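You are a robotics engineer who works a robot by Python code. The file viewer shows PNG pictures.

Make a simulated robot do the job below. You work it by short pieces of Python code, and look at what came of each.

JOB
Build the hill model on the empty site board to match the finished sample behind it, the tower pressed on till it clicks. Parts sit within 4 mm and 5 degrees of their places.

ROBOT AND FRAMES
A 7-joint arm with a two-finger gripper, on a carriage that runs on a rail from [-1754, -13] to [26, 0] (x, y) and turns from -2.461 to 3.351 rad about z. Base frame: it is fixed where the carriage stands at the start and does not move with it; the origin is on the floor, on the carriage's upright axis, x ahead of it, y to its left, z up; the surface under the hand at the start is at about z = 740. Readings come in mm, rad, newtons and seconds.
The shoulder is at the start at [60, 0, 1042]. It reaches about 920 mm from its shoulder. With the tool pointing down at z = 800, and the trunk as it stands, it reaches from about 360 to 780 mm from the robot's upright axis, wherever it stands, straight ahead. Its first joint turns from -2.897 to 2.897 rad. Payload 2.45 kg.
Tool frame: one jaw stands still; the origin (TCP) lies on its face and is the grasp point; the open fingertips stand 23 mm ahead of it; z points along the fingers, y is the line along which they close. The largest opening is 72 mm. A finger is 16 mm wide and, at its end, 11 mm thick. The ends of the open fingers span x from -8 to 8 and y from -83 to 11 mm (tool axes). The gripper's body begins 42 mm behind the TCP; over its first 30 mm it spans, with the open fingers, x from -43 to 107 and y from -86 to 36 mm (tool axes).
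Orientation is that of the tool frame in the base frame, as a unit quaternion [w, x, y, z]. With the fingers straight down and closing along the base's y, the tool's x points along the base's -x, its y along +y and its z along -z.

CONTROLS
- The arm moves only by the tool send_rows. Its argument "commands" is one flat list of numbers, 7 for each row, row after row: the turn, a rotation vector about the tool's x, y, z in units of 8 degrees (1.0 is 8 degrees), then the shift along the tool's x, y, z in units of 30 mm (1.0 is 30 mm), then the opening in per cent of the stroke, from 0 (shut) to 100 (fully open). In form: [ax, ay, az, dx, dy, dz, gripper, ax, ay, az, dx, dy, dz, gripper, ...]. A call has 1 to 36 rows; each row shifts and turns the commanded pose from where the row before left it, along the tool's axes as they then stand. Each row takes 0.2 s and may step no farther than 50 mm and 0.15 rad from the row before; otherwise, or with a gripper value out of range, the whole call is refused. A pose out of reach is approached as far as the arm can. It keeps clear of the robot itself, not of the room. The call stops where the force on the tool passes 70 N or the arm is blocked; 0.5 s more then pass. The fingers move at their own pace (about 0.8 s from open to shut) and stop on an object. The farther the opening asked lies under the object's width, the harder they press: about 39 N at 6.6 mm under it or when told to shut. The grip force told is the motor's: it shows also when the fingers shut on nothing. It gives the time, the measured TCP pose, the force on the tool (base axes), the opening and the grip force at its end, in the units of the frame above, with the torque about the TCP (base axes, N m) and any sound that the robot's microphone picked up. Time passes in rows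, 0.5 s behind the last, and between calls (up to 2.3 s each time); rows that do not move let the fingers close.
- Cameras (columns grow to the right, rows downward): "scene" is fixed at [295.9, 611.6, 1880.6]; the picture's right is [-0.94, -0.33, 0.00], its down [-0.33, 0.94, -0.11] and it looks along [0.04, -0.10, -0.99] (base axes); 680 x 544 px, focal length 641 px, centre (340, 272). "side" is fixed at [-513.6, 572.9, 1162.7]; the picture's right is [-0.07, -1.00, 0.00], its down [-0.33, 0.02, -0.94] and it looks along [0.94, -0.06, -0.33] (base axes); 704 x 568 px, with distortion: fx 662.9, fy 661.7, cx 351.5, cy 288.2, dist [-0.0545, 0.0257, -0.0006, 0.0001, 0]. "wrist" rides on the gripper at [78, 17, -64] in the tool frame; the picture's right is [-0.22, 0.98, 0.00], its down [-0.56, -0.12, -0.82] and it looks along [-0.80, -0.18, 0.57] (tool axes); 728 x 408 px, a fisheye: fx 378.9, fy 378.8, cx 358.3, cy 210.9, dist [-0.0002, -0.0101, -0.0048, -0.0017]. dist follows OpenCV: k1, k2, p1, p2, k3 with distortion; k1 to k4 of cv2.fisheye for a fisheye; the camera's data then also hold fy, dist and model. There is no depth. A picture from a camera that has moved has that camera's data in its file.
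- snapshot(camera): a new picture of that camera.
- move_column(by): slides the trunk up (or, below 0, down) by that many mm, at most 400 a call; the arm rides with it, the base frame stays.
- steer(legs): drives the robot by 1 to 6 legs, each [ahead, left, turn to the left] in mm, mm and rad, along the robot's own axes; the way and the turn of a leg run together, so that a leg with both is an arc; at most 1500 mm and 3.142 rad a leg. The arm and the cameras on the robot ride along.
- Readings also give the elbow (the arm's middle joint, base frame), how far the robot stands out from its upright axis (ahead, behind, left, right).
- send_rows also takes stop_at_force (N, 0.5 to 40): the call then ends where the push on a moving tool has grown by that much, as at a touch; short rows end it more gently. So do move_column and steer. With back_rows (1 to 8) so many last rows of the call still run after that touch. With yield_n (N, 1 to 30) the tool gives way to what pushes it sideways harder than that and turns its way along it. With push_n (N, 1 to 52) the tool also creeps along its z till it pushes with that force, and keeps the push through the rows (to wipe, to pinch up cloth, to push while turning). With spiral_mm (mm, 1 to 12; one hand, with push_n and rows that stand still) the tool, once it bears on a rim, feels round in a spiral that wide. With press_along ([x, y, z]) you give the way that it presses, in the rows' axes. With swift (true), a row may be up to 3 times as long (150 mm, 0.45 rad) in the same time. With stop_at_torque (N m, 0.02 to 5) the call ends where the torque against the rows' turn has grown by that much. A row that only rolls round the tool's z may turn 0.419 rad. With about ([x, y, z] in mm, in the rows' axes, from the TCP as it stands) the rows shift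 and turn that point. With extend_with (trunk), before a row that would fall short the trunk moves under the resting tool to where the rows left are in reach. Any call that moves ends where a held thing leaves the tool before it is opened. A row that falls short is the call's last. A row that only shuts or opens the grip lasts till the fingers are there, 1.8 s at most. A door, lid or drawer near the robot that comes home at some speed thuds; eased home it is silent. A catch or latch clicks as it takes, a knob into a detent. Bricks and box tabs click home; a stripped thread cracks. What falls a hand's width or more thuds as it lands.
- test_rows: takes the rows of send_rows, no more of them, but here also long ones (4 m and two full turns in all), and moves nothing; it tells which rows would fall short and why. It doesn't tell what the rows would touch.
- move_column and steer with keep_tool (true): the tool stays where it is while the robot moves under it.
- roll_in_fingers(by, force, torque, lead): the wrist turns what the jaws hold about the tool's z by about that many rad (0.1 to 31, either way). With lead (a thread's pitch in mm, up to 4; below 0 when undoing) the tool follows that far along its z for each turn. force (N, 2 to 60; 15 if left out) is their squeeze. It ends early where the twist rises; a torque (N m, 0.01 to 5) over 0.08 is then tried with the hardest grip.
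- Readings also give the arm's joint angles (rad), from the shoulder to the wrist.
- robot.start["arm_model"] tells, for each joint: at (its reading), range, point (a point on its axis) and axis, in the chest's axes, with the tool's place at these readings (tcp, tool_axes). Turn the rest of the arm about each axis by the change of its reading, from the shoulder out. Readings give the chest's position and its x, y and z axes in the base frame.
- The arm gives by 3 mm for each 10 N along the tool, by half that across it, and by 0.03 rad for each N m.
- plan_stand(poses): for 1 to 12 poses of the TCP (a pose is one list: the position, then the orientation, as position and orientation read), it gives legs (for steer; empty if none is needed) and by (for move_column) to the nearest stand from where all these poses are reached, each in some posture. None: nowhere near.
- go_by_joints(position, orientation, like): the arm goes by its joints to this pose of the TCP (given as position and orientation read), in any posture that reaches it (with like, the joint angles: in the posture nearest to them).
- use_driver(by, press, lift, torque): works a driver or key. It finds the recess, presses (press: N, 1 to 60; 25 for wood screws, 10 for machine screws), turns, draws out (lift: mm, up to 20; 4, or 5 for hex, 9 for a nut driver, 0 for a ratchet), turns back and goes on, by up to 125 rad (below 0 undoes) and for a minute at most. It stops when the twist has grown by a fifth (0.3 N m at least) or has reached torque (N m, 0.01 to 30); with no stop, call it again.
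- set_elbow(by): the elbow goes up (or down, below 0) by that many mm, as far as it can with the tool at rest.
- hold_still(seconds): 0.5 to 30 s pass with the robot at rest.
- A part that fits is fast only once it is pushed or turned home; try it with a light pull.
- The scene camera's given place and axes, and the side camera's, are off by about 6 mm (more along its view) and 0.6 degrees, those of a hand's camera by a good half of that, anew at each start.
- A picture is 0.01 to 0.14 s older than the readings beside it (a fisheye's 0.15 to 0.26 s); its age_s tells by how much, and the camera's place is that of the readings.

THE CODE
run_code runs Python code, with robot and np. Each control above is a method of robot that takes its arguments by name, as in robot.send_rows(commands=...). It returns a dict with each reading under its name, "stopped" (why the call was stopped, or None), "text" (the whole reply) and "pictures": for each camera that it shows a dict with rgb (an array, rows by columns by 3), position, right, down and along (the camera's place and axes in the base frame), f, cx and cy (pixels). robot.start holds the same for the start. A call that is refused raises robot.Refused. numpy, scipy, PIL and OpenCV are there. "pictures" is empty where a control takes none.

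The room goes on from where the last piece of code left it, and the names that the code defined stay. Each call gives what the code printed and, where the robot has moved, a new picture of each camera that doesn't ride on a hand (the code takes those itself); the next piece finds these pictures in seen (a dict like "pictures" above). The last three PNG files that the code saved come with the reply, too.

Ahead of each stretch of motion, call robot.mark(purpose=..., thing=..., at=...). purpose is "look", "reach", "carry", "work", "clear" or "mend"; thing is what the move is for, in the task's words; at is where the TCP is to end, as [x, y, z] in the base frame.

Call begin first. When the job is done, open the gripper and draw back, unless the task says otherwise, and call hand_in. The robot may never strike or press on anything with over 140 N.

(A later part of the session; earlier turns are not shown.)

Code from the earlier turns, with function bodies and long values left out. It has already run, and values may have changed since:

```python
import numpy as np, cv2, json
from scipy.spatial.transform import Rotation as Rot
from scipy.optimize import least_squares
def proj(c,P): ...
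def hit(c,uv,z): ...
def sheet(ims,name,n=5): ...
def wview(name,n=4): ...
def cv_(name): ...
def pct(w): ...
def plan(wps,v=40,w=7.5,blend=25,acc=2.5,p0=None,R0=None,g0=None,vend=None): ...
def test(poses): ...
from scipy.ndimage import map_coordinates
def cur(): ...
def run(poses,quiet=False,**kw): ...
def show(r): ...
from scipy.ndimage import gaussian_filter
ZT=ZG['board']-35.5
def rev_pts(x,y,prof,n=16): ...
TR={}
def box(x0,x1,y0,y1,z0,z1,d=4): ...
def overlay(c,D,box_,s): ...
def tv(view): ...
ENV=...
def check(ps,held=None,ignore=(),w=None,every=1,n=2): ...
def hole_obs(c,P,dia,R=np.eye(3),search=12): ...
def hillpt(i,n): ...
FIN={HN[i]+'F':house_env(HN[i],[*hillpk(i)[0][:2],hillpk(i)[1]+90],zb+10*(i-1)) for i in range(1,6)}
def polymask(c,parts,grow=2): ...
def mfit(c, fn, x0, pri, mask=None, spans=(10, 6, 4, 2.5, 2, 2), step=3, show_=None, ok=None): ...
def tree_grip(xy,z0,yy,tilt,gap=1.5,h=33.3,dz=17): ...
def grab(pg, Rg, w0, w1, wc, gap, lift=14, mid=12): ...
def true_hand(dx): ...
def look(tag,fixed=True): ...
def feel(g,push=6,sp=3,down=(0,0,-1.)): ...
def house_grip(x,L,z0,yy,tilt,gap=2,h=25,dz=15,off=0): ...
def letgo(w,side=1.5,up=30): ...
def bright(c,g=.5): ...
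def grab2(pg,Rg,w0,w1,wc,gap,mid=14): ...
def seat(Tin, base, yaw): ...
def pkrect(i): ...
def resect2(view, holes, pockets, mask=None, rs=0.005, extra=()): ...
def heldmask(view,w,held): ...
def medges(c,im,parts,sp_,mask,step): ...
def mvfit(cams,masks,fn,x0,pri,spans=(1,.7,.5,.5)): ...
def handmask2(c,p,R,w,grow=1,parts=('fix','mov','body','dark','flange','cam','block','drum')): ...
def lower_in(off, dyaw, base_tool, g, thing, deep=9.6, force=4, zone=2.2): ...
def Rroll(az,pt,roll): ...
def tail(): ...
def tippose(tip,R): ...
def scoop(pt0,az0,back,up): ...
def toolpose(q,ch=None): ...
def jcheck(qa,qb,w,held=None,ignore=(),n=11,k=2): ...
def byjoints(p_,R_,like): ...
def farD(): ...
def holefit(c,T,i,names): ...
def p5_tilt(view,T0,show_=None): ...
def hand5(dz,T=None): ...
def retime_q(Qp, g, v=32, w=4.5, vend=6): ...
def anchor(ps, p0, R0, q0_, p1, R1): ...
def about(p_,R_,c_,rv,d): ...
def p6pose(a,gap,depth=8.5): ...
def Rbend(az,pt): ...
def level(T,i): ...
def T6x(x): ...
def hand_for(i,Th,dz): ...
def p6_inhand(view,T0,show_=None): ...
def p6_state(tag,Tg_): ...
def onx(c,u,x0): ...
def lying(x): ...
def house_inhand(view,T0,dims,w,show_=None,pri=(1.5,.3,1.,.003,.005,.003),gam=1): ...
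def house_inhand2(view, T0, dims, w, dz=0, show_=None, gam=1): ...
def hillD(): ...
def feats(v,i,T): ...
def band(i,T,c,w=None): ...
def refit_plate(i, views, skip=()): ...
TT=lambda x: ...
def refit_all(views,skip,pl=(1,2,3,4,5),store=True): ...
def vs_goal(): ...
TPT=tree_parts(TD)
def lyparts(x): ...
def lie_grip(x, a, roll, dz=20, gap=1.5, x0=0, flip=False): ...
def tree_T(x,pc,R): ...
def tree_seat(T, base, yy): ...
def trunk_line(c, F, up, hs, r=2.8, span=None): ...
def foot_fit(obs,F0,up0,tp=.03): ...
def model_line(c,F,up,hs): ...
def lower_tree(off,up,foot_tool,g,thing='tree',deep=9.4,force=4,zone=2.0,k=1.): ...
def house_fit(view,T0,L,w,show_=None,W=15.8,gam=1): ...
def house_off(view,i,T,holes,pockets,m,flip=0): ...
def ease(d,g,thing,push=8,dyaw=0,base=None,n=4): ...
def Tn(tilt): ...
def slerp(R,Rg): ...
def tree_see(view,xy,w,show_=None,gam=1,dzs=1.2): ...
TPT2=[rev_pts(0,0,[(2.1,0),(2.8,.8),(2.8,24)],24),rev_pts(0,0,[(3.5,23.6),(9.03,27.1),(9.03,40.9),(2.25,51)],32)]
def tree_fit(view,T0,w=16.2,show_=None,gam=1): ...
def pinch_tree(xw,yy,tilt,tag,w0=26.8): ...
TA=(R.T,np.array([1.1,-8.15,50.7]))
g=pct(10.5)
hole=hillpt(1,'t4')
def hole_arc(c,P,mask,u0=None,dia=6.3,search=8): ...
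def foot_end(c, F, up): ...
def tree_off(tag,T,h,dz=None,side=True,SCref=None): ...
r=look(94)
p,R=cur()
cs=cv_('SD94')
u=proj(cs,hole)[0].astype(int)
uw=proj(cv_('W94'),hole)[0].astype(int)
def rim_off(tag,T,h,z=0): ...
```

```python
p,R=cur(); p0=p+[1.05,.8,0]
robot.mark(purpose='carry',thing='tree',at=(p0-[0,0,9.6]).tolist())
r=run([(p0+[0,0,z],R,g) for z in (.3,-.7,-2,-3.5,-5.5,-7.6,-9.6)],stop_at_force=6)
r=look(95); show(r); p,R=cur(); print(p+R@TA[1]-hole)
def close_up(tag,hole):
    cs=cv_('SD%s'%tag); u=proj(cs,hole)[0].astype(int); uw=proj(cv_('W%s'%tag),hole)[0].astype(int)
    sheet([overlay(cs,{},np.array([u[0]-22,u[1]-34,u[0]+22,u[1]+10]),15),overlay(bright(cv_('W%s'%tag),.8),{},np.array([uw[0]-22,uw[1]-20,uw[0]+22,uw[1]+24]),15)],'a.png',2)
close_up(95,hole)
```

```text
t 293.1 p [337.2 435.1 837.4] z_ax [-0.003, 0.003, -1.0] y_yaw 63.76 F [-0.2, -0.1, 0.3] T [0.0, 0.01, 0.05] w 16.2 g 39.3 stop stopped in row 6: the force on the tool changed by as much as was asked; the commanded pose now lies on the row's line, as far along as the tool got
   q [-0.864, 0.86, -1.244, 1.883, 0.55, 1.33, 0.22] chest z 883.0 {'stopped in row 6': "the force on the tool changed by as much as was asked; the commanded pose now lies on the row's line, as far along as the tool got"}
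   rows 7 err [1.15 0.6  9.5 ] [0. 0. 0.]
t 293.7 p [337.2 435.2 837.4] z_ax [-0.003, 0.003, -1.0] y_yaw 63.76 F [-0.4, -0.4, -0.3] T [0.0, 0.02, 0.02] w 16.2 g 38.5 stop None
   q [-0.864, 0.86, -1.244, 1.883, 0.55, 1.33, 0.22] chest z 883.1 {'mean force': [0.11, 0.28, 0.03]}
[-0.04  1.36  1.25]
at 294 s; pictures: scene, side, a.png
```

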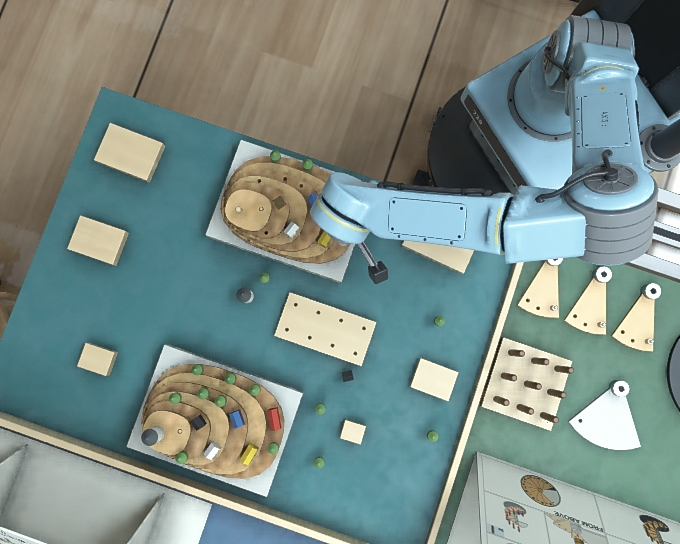

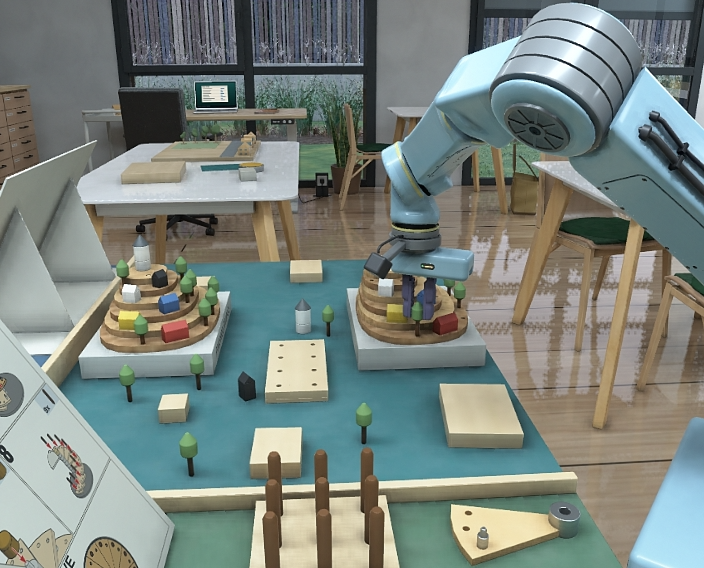

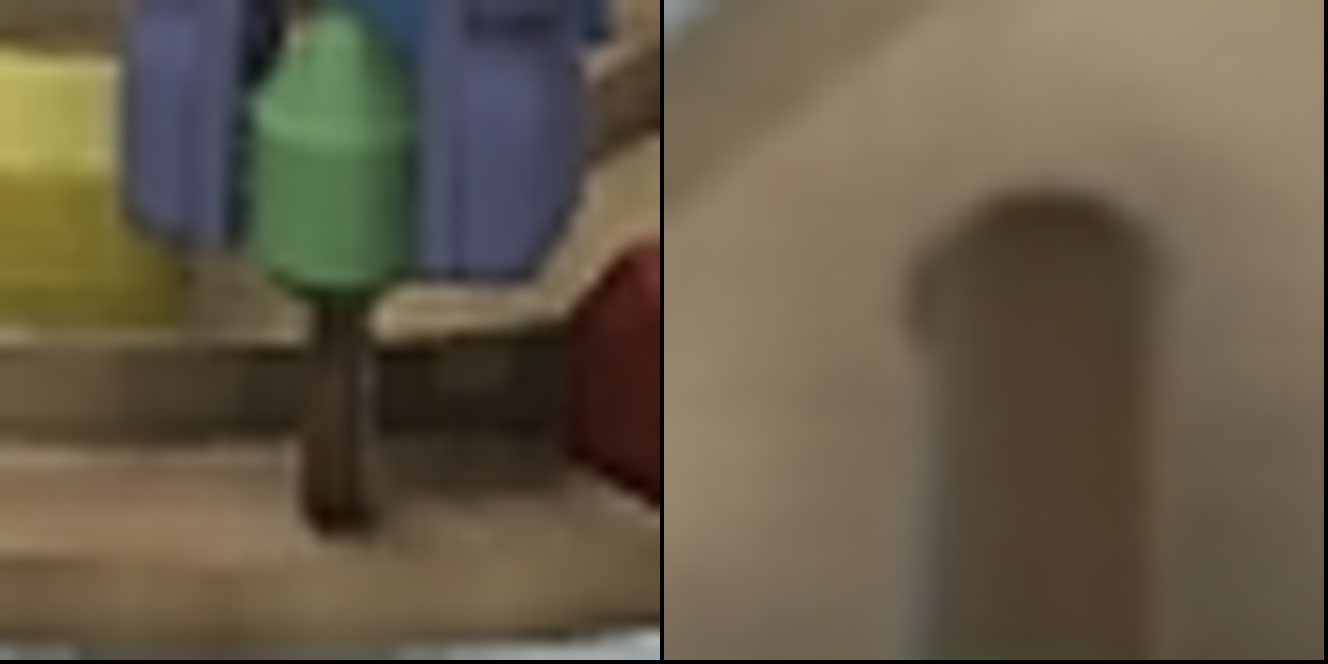

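```python
ims=[]
for t in (92,93,94,95):
    c=bright(tv('W%d'%t),.7); ims.append(overlay(c,{i:P@TA[0].T+TA[1] for i,P in enumerate(TPT2)},np.array([328,60,362,96]),10))
for t in (92,93,94,95):
    c=bright(tv('W%d'%t),.7); ims.append(overlay(c,{},np.array([328,60,362,96]),10))
sheet(ims,'b.png',4)
off=rim_off(95,TA,(1,'t4'))
for t in(92,95): tree_fit('W%d'%t,TA)
```

```text
arc points 18 shift px [ 2.06 -3.34]
   off [ 0.66 -0.23  0.  ] in tool [-0.69  0.08 -0.  ]
  fit [-0.35 -0.17  0.35 -0.    0.02] n 55 med res 0.18 px
  foot in tool [ 1.32 -8.24 51.04] was [ 1.1  -8.15 50.7 ]
  fit [-0.61 -0.31  2.16 -0.    0.02] n 56 med res 0.23 px
  foot in tool [ 1.19 -8.34 52.86] was [ 1.1  -8.15 50.7 ]
at 294 s; pictures: b.png, a.png
```

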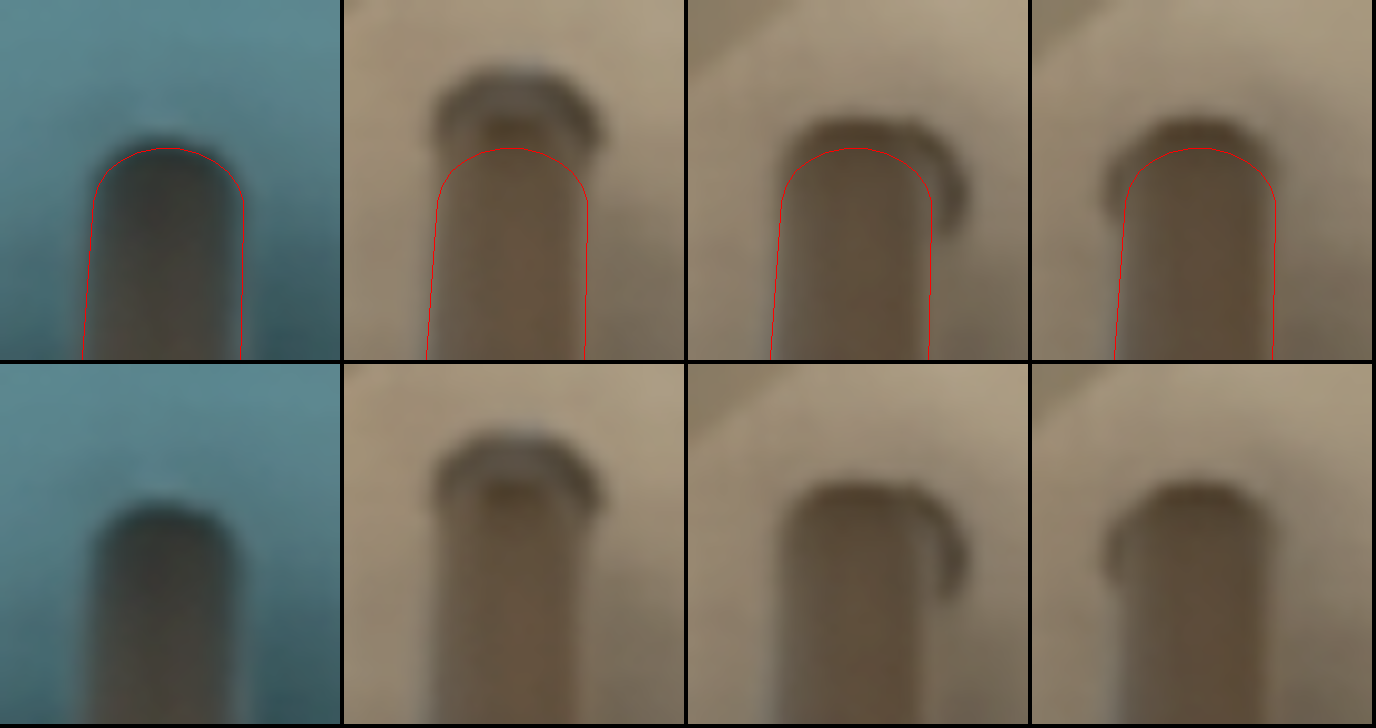

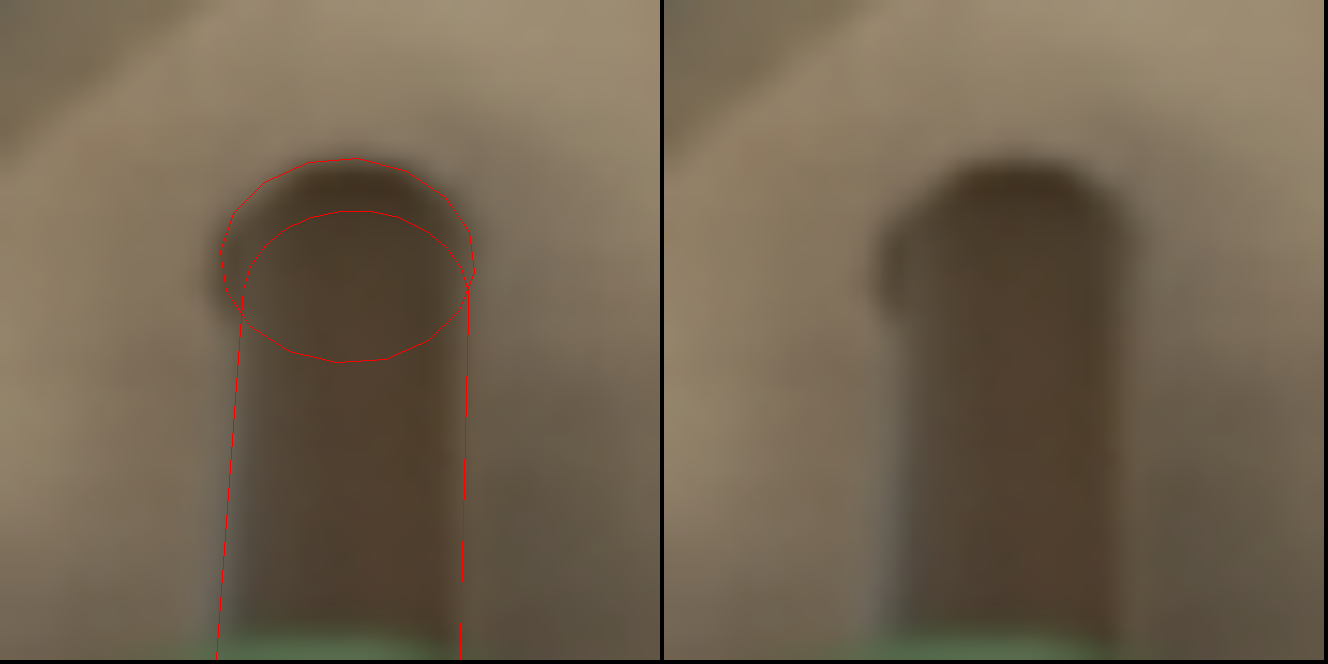

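```python
r=ease([.9,-1.2],g,'tree',push=4,n=5)
r=look(96); show(r); p,R=cur(); print(p+R@TA[1]-hole); close_up(96,hole)
sheet([overlay(bright(tv('W%d'%t),.7),{i:P@TA[0].T+TA[1] for i,P in enumerate(TPT2)},np.array([300,60,390,200]),5) for t in(92,93,96)],'b.png',3)
```

```text
t 295.2 p [336.5 434.5 835.1] z_ax [-0.001, 0.002, -1.0] y_yaw 63.87 F [-0.1, 0.2, 0.1] T [0.01, 0.0, -0.01] w 16.2 g 39.0 stop None
   q [-0.857, 0.864, -1.237, 1.888, 0.559, 1.321, 0.215] chest z 883.1 {'mean force': [-0.32, -0.42, 1.07]}
   rows 6 err [-1.6  0.6 -2.3] [-0.03 -0.11  0.11]
t 295.7 p [336.4 434.5 835.2] z_ax [-0.001, 0.002, -1.0] y_yaw 63.76 F [0.2, -0.3, -0.3] T [-0.02, 0.01, 0.01] w 16.2 g 39.0 stop None
   q [-0.859, 0.864, -1.237, 1.888, 0.559, 1.321, 0.215] chest z 883.1 {'mean force': [-0.56, -0.57, 0.27]}
[-0.63  0.73 -1.05]
at 296 s; pictures: scene, side, a.png, b.png
```

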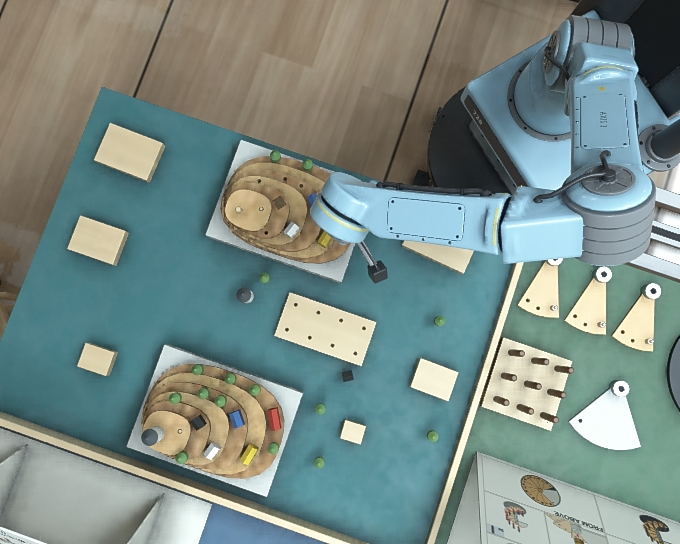

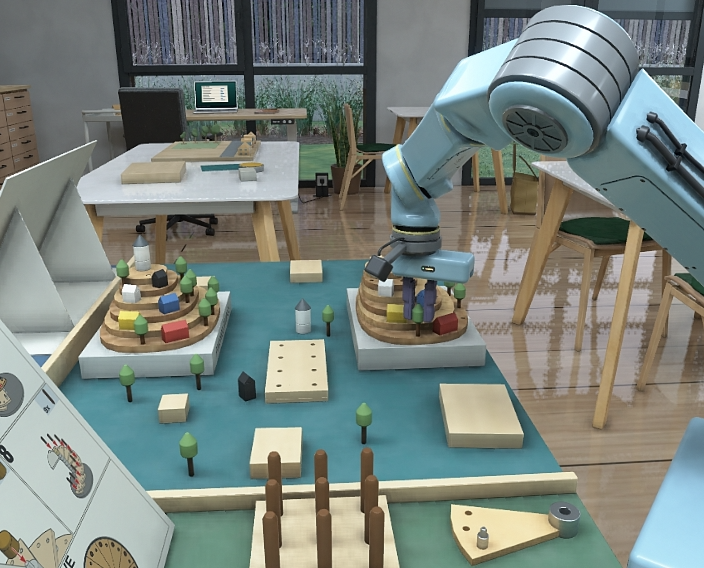

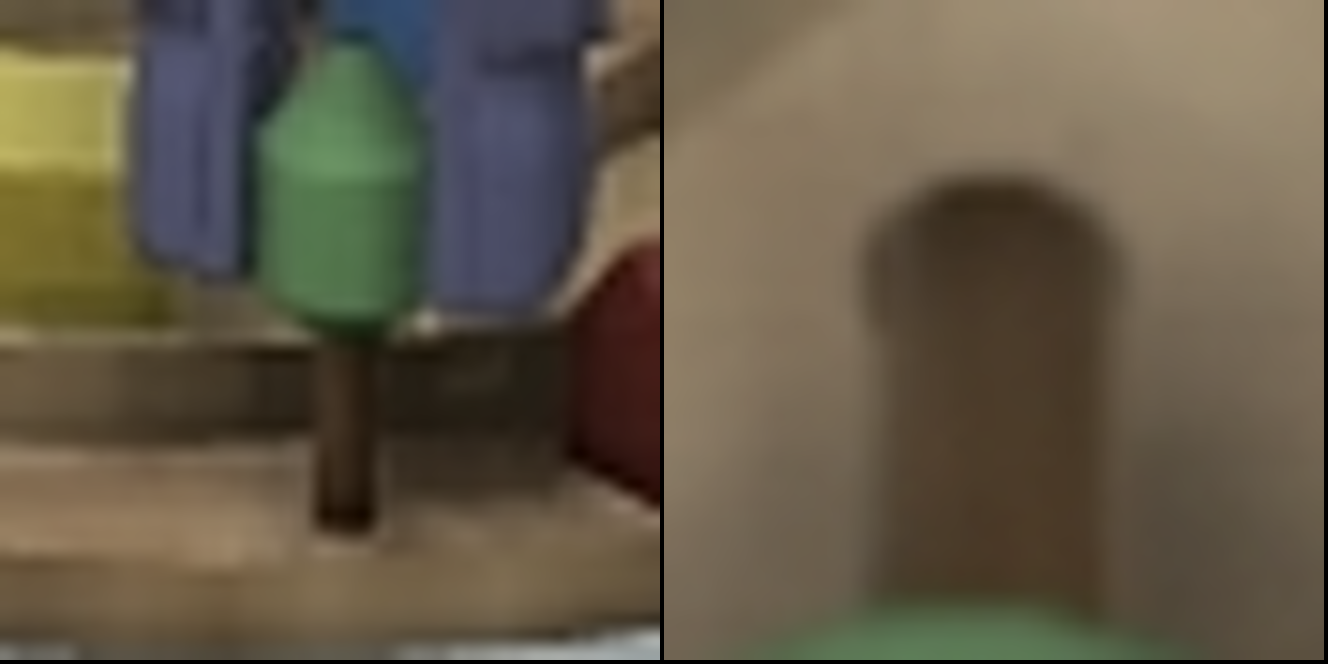

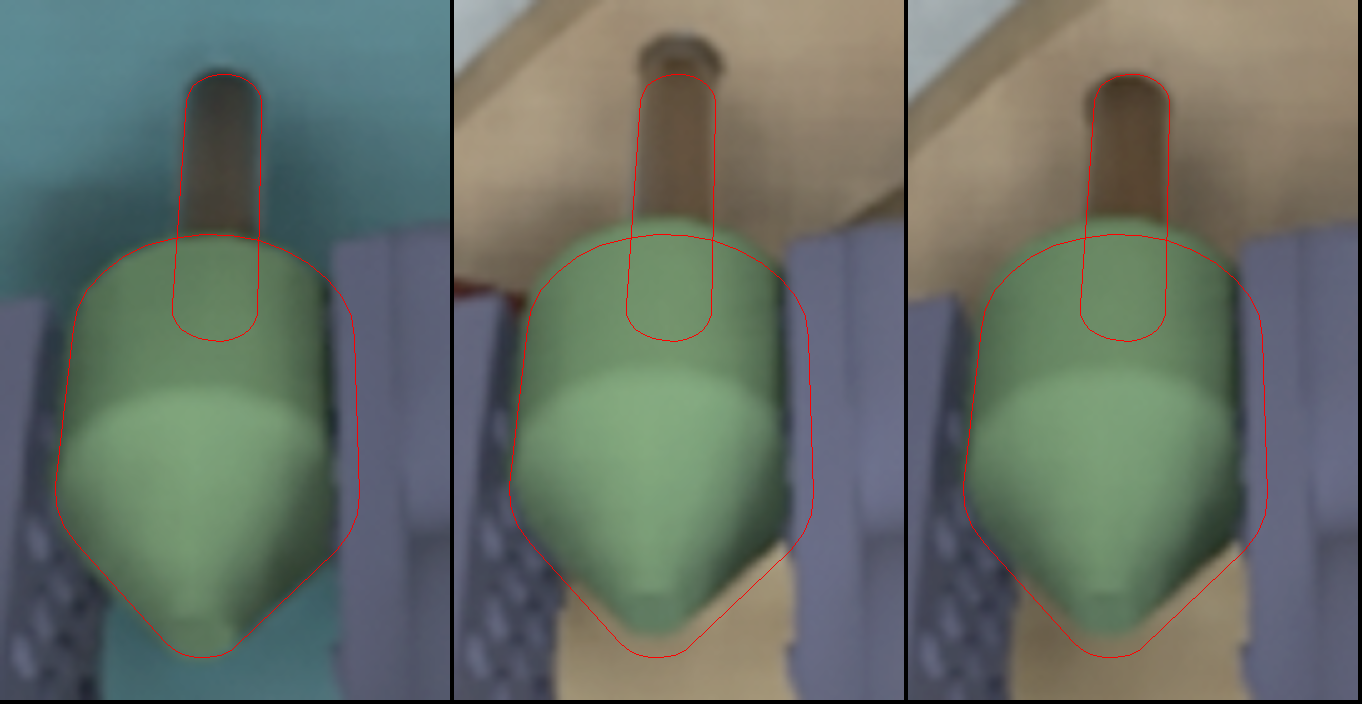

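```python
p,R=cur(); robot.mark(purpose='carry',thing='tree',at=(p-[0,0,7.4]).tolist())
r=run([(p+[0,0,z],R,g) for z in (-1.5,-3.6,-5.7,-7.4)],stop_at_force=6)
r=look(97); show(r); p,R=cur(); print(p+R@TA[1]-hole); close_up(97,hole)
```

```text
t 296.8 p [338.3 434.8 826.8] z_ax [-0.003, 0.003, -1.0] y_yaw 63.76 F [0.3, 0.2, 0.9] T [-0.01, -0.01, 0.02] w 16.2 g 39.5 stop None
   q [-0.853, 0.873, -1.229, 1.894, 0.576, 1.309, 0.209] chest z 883.1 {}
   rows 4 err [ 1.8  0.3 -0.9] [ 0.03  0.11 -0.11]
t 297.3 p [338.3 434.8 826.9] z_ax [-0.003, 0.003, -1.0] y_yaw 63.76 F [0.0, 0.0, -0.8] T [0.01, 0.01, 0.02] w 16.2 g 39.4 stop None
   q [-0.853, 0.873, -1.229, 1.895, 0.576, 1.309, 0.211] chest z 883.1 {'mean force': [0.07, -0.02, -0.09]}
[ 0.23  0.9  -8.91]
at 297 s; pictures: scene, side, a.png
```

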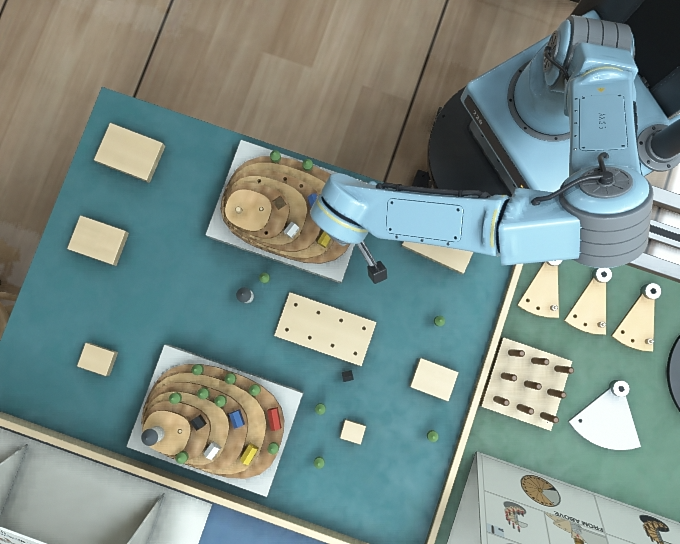

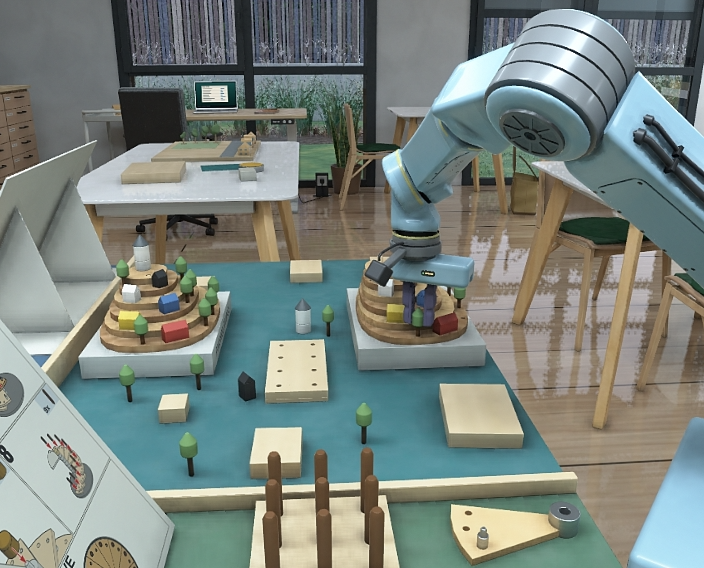

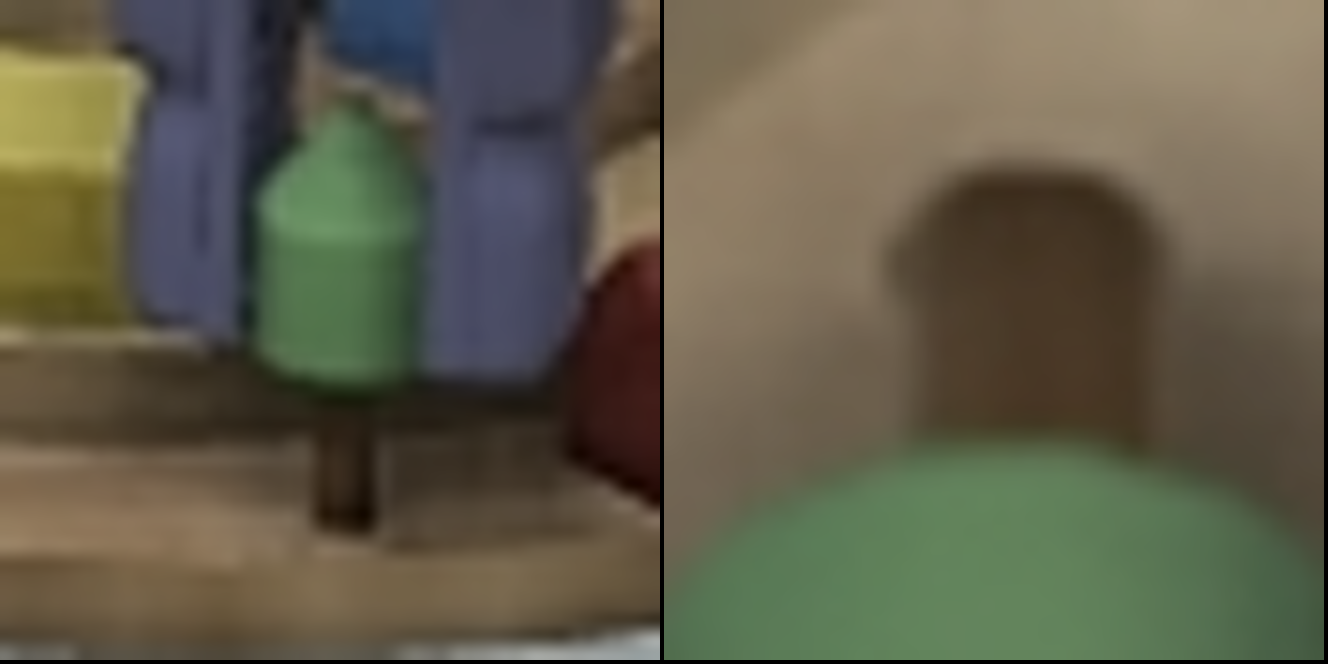

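```python
ENV['p1t4']=FIN['p1t4']
pg,Rg=tree_grip(TR['B'],ZT,85,0,gap=2.5)
p,R=cur(); rel,p1=letgo(23,side=2); Ri=slerp(R,Rg)
wps=[(p1+[0,0,34],R,pct(23),20),(np.array([230,490,868.]),Ri(.6),pct(26),42),(pg+[4,-2,52],Rg,pct(26),36),(pg+[0,0,20],Rg,pct(26),18)]
ps=plan(wps,p0=p1,R0=R,g0=pct(23),blend=[12,40,18]); check(rel+ps,n=2); tx=test(rel+ps); print(tx); assert tx.startswith('every')
robot.mark(purpose='clear',thing='tree',at=p1.tolist()); r=run(rel,quiet=True)
robot.mark(purpose='reach',thing='tree',at=pg.tolist()); r=run(ps)
look(98); xw=tree_see('W98',TR['B'],26,'b.png'); print(xw[:2]-TR['B'][:2])
```

```text
0 [338. 435. 827.] d 493 [-0.86  0.87 -1.23  1.89  0.58  1.31  0.21  0.  ] [(0.9, 'mov', 'p1t4'), (1.2, 'fix', 'p1t4')]
1 [338. 436. 827.] d 495 [-0.85  0.88 -1.23  1.89  0.58  1.31  0.21  0.  ] [(2.5, 'fix', 'p1t4'), (2.9, 'mov', 'p1t4')]
2 [338. 436. 840.] d 498 [-0.86  0.86 -1.24  1.88  0.54  1.33  0.22  0.  ] [(2.5, 'fix', 'p1t4'), (2.9, 'mov', 'p1t4')]
3 [337. 437. 857.] d 503 [-0.88  0.83 -1.26  1.86  0.5   1.36  0.24  0.  ] [(11.2, 'fix', 'p1t4'), (11.4, 'mov', 'p1t4')]
4 [318. 446. 863.] d 502 [-0.93  0.82 -1.27  1.86  0.48  1.37  0.25  0.  ] [(19.5, 'mov', 'p1t4'), (20.0, 'fix', 'p1t4')]
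5 [284. 463. 865.] d 500 [-1.01  0.81 -1.27  1.87  0.48  1.36  0.26  0.  ] []
6 [248. 481. 866.] d 501 [-1.1   0.8  -1.27  1.87  0.47  1.36  0.28  0.  ] []
7 [215. 496. 863.] d 502 [-1.17  0.81 -1.26  1.86  0.48  1.36  0.3   0.  ] []
8 [185. 509. 855.] d 503 [-1.22  0.83 -1.25  1.86  0.49  1.35  0.31  0.  ] []
9 [155. 522. 846.] d 506 [-1.27  0.84 -1.23  1.85  0.51  1.34  0.33  0.  ] [(32.6, 'fix', 'tB'), (38.2, 'mov', 'tB')]
10 [142. 527. 835.] d 506 [-1.29  0.86 -1.21  1.85  0.54  1.32  0.33  0.  ] [(21.3, 'fix', 'tB'), (25.5, 'mov', 'tB')]
11 [139. 529. 820.] d 503 [-1.29  0.89 -1.2   1.86  0.58  1.3   0.32  0.  ] [(9.0, 'fix', 'tB'), (14.7, 'mov', 'tB')]
12 [137. 530. 810.] d 501 [-1.28  0.9  -1.18  1.86  0.61  1.28  0.32  0.  ] [(4.6, 'fix', 'tB'), (8.2, 'mov', 'tB')]
every row is in reach
t 300.6 p [138.1 527.8 809.8] z_ax [-0.002, -0.004, -1.0] y_yaw 84.96 F [0.2, 0.1, 0.4] T [0.0, 0.02, -0.01] w 25.8 g 0.2 stop None
   q [-1.276, 0.899, -1.173, 1.864, 0.597, 1.276, 0.328] chest z 883.8 {}
   rows 11 err [ 0.73 -1.75 -0.55] [-0.22  0.12 -0.04]
  fit [136.53 519.83  -0.07] n 68 med res 0.22 px
[0.05 0.49]
at 301 s; pictures: scene, side, b.png
```

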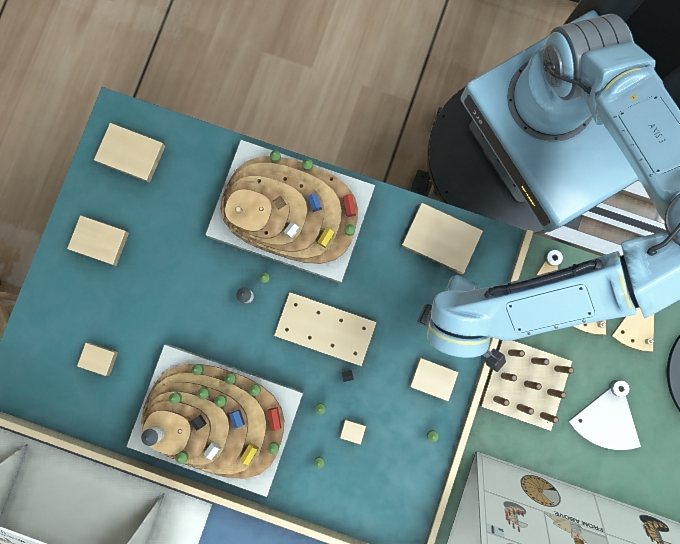

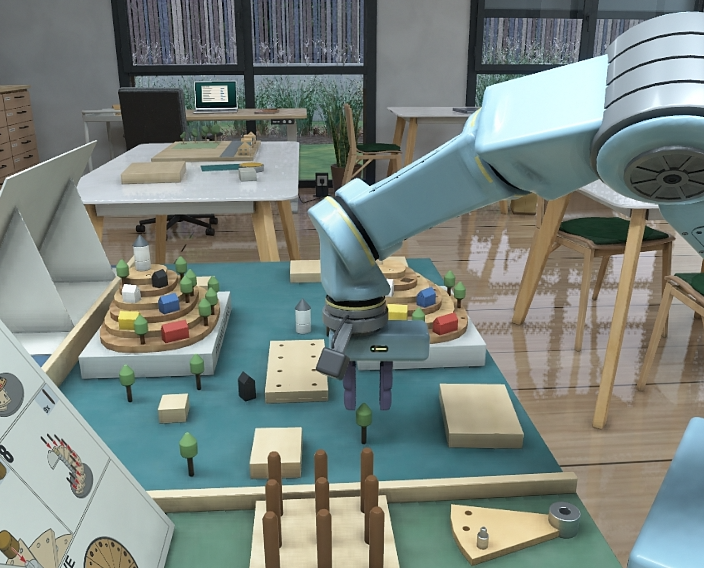

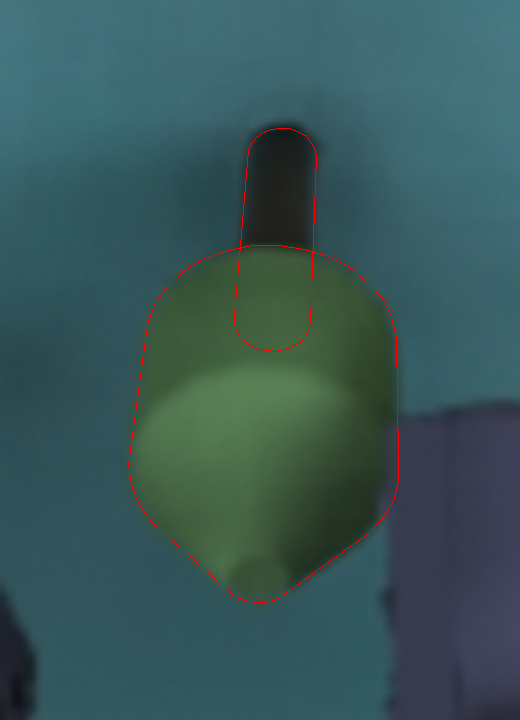

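```python
def pinch_tree2(xw,yy,tilt,w0=26):
    pg,Rg=tree_grip(xw,ZT+xw[2],yy,tilt,gap=1.6,h=32.8); ps,pc=grab(pg,Rg,w0,22.5,10.5,1.6,mid=10)
    robot.mark(purpose='reach',thing='tree',at=pc.tolist()); r=run(ps); p,R=cur(); assert 15<r['width']<18.5
    T0=(R.T,(np.array([xw[0],xw[1],ZT+xw[2]-.8])-p)@R); T0[1][1]=-8.1; return T0
TB=pinch_tree2(xw,85,0); wview('W99'); ENV.pop('tB',None)
p,R=cur(); heldT=np.vstack(TPT)@TB[0].T+TB[1]; hole=hillpt(1,'t3'); ph,Rh=tree_seat(TB,hole+[-1.3,.6,5.5],105); Ri=slerp(R,Rh)
wps=[(p+[4,-4,40],R,g,24),(np.array([275,410,884.]),Ri(.55),g,45),(ph+[-14,-4,40],Rh,g,40),(ph,Rh,g,14)]
ps=plan(wps,blend=[20,50,20]); check(ps,held=heldT,w=16.2,n=2); print(test(ps))
```

```text
t 303.1 p [137.3 527.9 790.3] z_ax [-0.0, -0.004, -1.0] y_yaw 84.96 F [-0.2, -0.4, -0.2] T [0.0, -0.01, -0.03] w 16.4 g 33.4 stop None
   q [-1.269, 0.934, -1.157, 1.88, 0.653, 1.25, 0.305] chest z 882.5 {}
   rows 7 err [0.07 0.05 0.53] [-0.23  0.01 -0.04]
0 [139. 527. 803.] d 497 [-1.28  0.91 -1.17  1.88  0.63  1.26  0.31  0.  ] [(12.0, 'held', 'table'), (39.7, 'fix', 'table')]
1 [143. 523. 823.] d 499 [-1.29  0.87 -1.2   1.87  0.57  1.29  0.31  0.  ] [(32.3, 'held', 'table')]
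2 [158. 510. 837.] d 493 [-1.27  0.83 -1.21  1.9   0.54  1.29  0.27  0.  ] []
3 [187. 485. 848.] d 480 [-1.23  0.78 -1.23  1.94  0.5   1.26  0.18  0.  ] []
4 [218. 459. 861.] d 470 [-1.18  0.72 -1.24  1.98  0.46  1.23  0.08  0.  ] []
5 [249. 433. 873.] d 463 [-1.12  0.66 -1.25  2.01  0.41  1.22 -0.01  0.  ] []
6 [281. 409. 881.] d 461 [-1.03  0.62 -1.24  2.01  0.37  1.2  -0.11  0.  ] []
7 [312. 390. 883.] d 463 [-0.93  0.6  -1.21  2.01  0.34  1.19 -0.21  0.  ] [(35.3, 'held', 'redF'), (39.7, 'held', 'p1t4')]
8 [345. 371. 882.] d 468 [-0.82  0.59 -1.17  1.99  0.33  1.18 -0.32  0.  ] [(22.8, 'held', 'redF'), (44.0, 'held', 'h2')]
9 [368. 359. 880.] d 474 [-0.73  0.59 -1.14  1.97  0.32  1.18 -0.4   0.  ] [(28.5, 'held', 'redF'), (38.9, 'held', 'h2')]
10 [377. 356. 873.] d 475 [-0.69  0.61 -1.12  1.96  0.34  1.16 -0.44  0.  ] [(30.8, 'held', 'redF'), (31.8, 'held', 'h2')]
11 [383. 356. 862.] d 475 [-0.66  0.63 -1.09  1.96  0.37  1.15 -0.45  0.  ] [(22.3, 'held', 'h2'), (26.2, 'held', 'h1')]
12 [387. 357. 850.] d 475 [-0.64  0.65 -1.07  1.97  0.4   1.12 -0.47  0.  ] [(13.2, 'held', 'h2'), (13.8, 'held', 'h1')]
13 [390. 358. 842.] d 475 [-0.62  0.67 -1.05  1.97  0.43  1.11 -0.48  0.  ] [(5.4, 'held', 'h1'), (10.8, 'held', 'h2')]
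every row is in reach
at 303 s; pictures: scene, side
```

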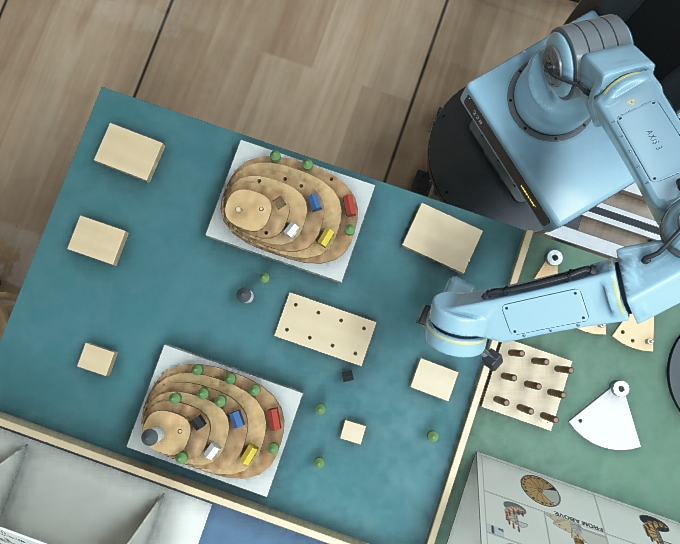

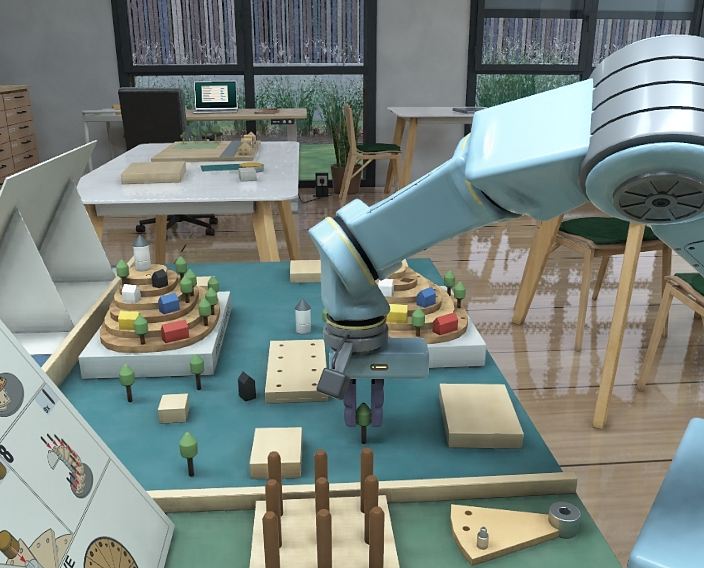

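```python
ph,Rh=tree_seat(TB,hole+[-1.0,.6,5.5],150); Ri=slerp(R,Rh)
wps=[(p+[4,-4,40],R,g,24),(np.array([275,410,884.]),Ri(.5),g,45),(ph+[-14,-2,40],Ri(.97),g,40),(ph,Rh,g,14)]
ps=plan(wps,blend=[20,50,20]); check(ps,held=heldT,w=16.2,n=2,every=2); tx=test(ps); assert tx.startswith('every')
robot.mark(purpose='carry',thing='tree',at=(ph-[0,0,15]).tolist()); r=run(ps)
look(100)
def crown_fit(view,T0,w=16.2,show_=None,gam=.8):
    # the tree's place in the fingers; its axis is taken as it stood
    c=bright(tv(view),gam); fm=polymask(c,[box(-8,8,1,14,-42,23,8),box(-8,8,-w-13,-w,-42,23,8)],3)
    x=mfit(c,lambda x:[P@T0[0].T+T0[1]+x for P in TPT2],np.zeros(3),np.array([1.,.6,1.]),fm,spans=(5,3,2,2),show_=show_,ok=lambda k,X,u:k==1 or ((X-T0[1])@T0[0])[2]>4); print('  foot in tool',T0[1]+x); return T0[0],T0[1]+x
crown_fit('W99',TB); TB2=crown_fit('W100',TB,show_='b.png')
o=tree_off(100,TB2,(1,'t3'))
```

```text
0 [139. 527. 804.] d 497 [-1.28  0.91 -1.18  1.88  0.62  1.27  0.31  0.  ] [(12.7, 'held', 'table'), (40.5, 'fix', 'table')]
2 [159. 509. 837.] d 492 [-1.26  0.82 -1.2   1.9   0.53  1.28  0.23  0.  ] []
4 [219. 458. 861.] d 469 [-1.15  0.67 -1.18  1.98  0.42  1.19 -0.08  0.  ] []
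6 [276. 411. 881.] d 460 [-1.    0.55 -1.14  2.02  0.31  1.14 -0.38  0.  ] []
8 [323. 381. 883.] d 463 [-0.81  0.5  -1.05  2.01  0.24  1.1  -0.68  0.  ] [(27.9, 'held', 'redF'), (41.8, 'held', 'p1t4')]
10 [365. 356. 881.] d 470 [-0.64  0.49 -0.95  1.98  0.21  1.08 -0.96  0.  ] [(28.8, 'held', 'redF'), (38.9, 'held', 'h2')]
12 [378. 353. 863.] d 470 [-0.57  0.52 -0.9   1.98  0.25  1.04 -1.04  0.  ] [(22.4, 'held', 'h2'), (27.1, 'held', 'h1')]
14 [385. 354. 842.] d 469 [-0.52  0.56 -0.86  1.99  0.31  0.99 -1.09  0.  ] [(5.4, 'held', 'h1'), (10.7, 'held', 'h2')]
t 306.6 p [386.2 354.  840.8] z_ax [-0.003, 0.001, -1.0] y_yaw 149.90 F [-0.1, 0.1, -0.3] T [-0.03, 0.01, -0.01] w 16.4 g 38.7 stop None
   q [-0.504, 0.567, -0.85, 1.983, 0.305, 0.99, -1.087] chest z 882.0 {}
   rows 15 err [ 0.82 -0.18 -0.9 ] [ 0.07  0.21 -0.1 ]
  fit [-1.72 -0.34 -0.67] n 40 med res 0.25 px
  foot in tool [-1.7  -8.44 50.08]
  fit [ 1.24  0.53 -2.83] n 53 med res 0.46 px
  foot in tool [ 1.26 -7.57 47.91]
   arc points 21 shift px [ 2.14 -0.76]
   if the hand is -1 higher: off [-0.54 -0.07  7.05]
   if the hand is +0 higher: off [-1.03 -0.55  8.05]
   if the hand is +1 higher: off [-1.53 -1.03  9.05]
   side: across [-0.24 -0.97  0.  ] foot - hole -0.80 (hand picture 0.79) foot end higher by -1.09
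at 307 s; pictures: scene, side, b.png, a.png
```

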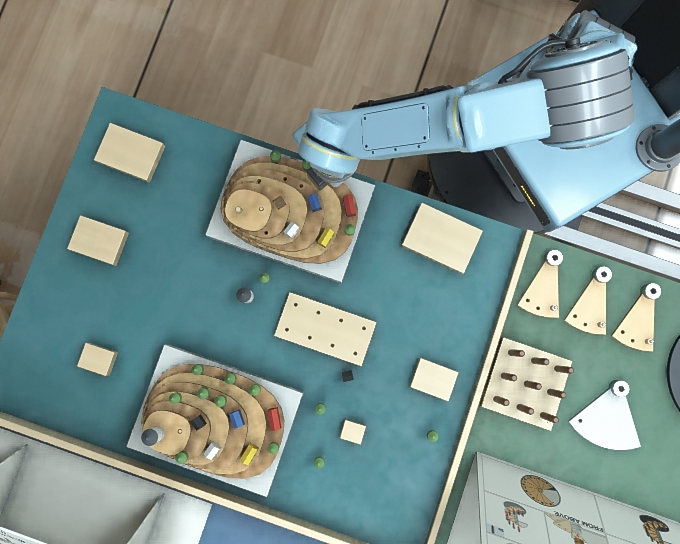

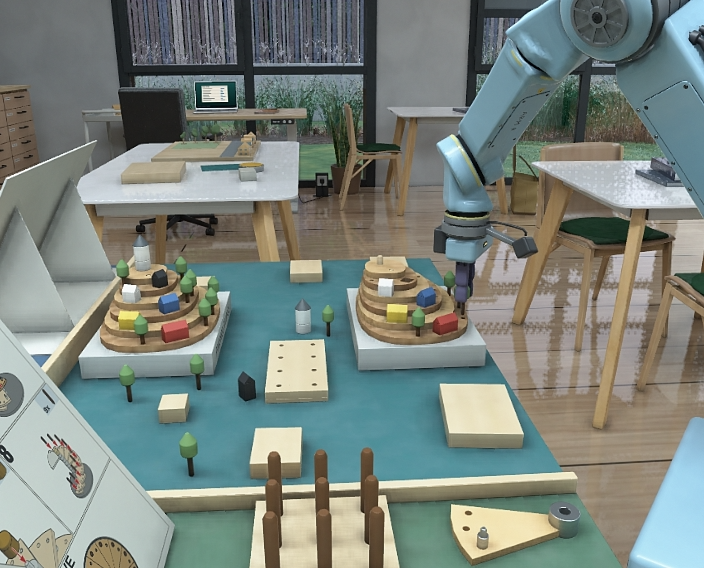

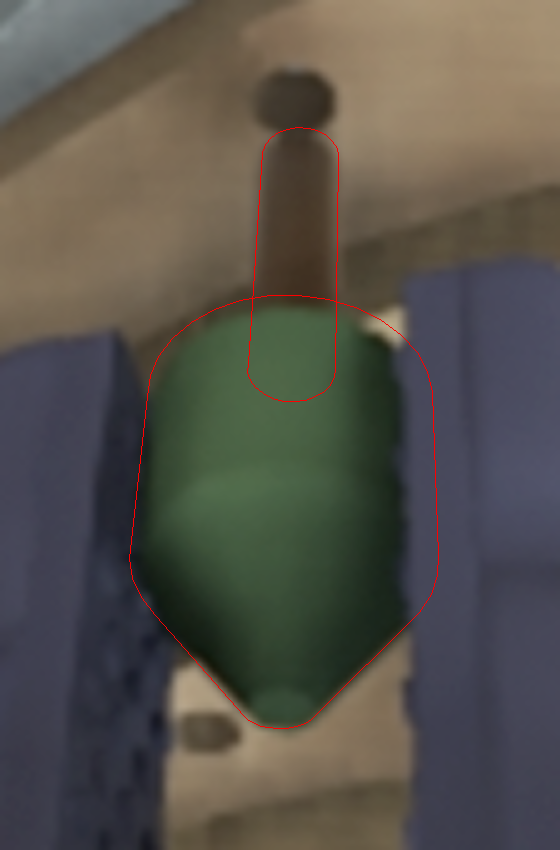

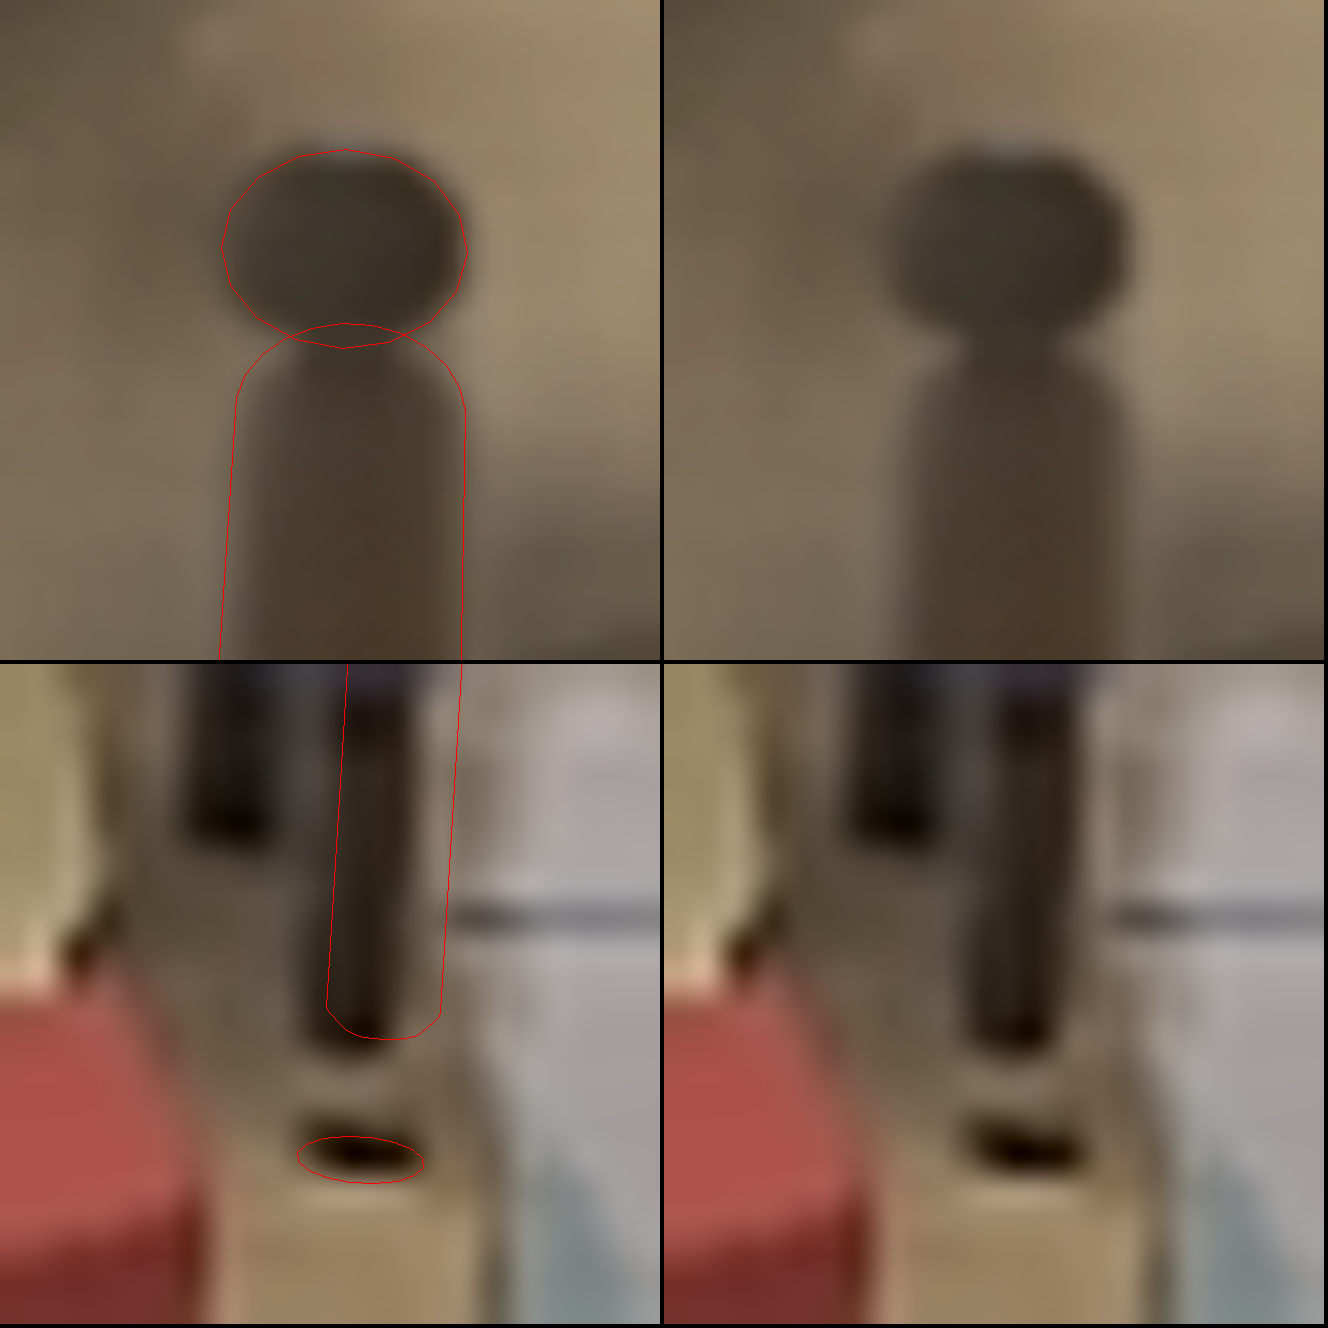

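```python
def tree_off2(tag,T,h,sref=None,hs_s=np.arange(2,9,1.5),hs_w=np.arange(2,14,2.)):
    hole=hillpt(*h); p,R=cur(); F0=p+R@T[1]; up0=(R@T[0])[:,2]; cw=bright(cv_('W%s'%tag),.8); cs=cv_('SD%s'%tag)
    m=polymask(tv('W%s'%tag),[P@T[0].T+T[1] for P in TPT2],1); duw=hole_arc(cw,hole,m)-proj(cw,hole)[0]
    cr=cv_(sref) if sref else cs; dus=hole_obs(cr,hole,6.3,search=1.5)-proj(cr,hole)[0]; print('   side hole px',dus.round(2))
    Ls=trunk_line(cs,F0,up0,hs_s); Lw=trunk_line(cw,F0,up0,hs_w,span=4); print('   widths',[round(float(l[3]),1) for l in Ls],[round(float(l[3]),1) for l in Lw])
    F,up=foot_fit([(cs,Ls,dus,.15),(cw,Lw,duw,.4)],F0,up0,tp=.008)
    cw2=dict(cw); cw2['cx']=cw['cx']+duw[0]; cw2['cy']=cw['cy']+duw[1]; cs2=dict(cs); cs2['cx']+=dus[0]; cs2['cy']+=dus[1]
    e1=foot_end(cs2,F,up); e2=foot_end(cw2,F,up); print('   foot end higher by: side %.1f hand %.1f'%(e1,e2)); F=F+[0,0,e2]; print('   off',(F-hole).round(2))
    D={i:P@Rot.from_rotvec(np.cross([0,0,1],up)).as_matrix().T+F for i,P in enumerate(TPT2)}; D['h']=rev_pts(*hole[:2],[(3.15,hole[2])]); u=proj(cs2,hole)[0].astype(int); v=proj(cw2,hole)[0].astype(int)
    sheet([overlay(cw2,D,np.array([v[0]-22,v[1]-12,v[0]+22,v[1]+32]),15),overlay(cs2,D,np.array([u[0]-11,u[1]-16,u[0]+11,u[1]+6]),30)],'a.png',2); return F-hole
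TB2=crown_fit('W99',TB); off=tree_off2(100,TB2,(1,'t3'),'SD98' if False else 'SD91')
```

```text
fit [-1.72 -0.34 -0.67] n 40 med res 0.25 px
  foot in tool [-1.7  -8.44 50.08]
   arc points 23 shift px [ 2.14 -0.79]
   side hole px [-0.03 -0.42]
   widths [2.3, 2.5, 2.7, 2.6, 2.4] [2.7, 2.6, 2.6, 2.6, 2.5, 2.6]
   trunk fit res 1.0 lean deg [ 0.  -0.1]
   foot end higher by: side -0.3 hand -0.0
   off [0.23 0.82 5.84]
at 307 s; pictures: a.png
```

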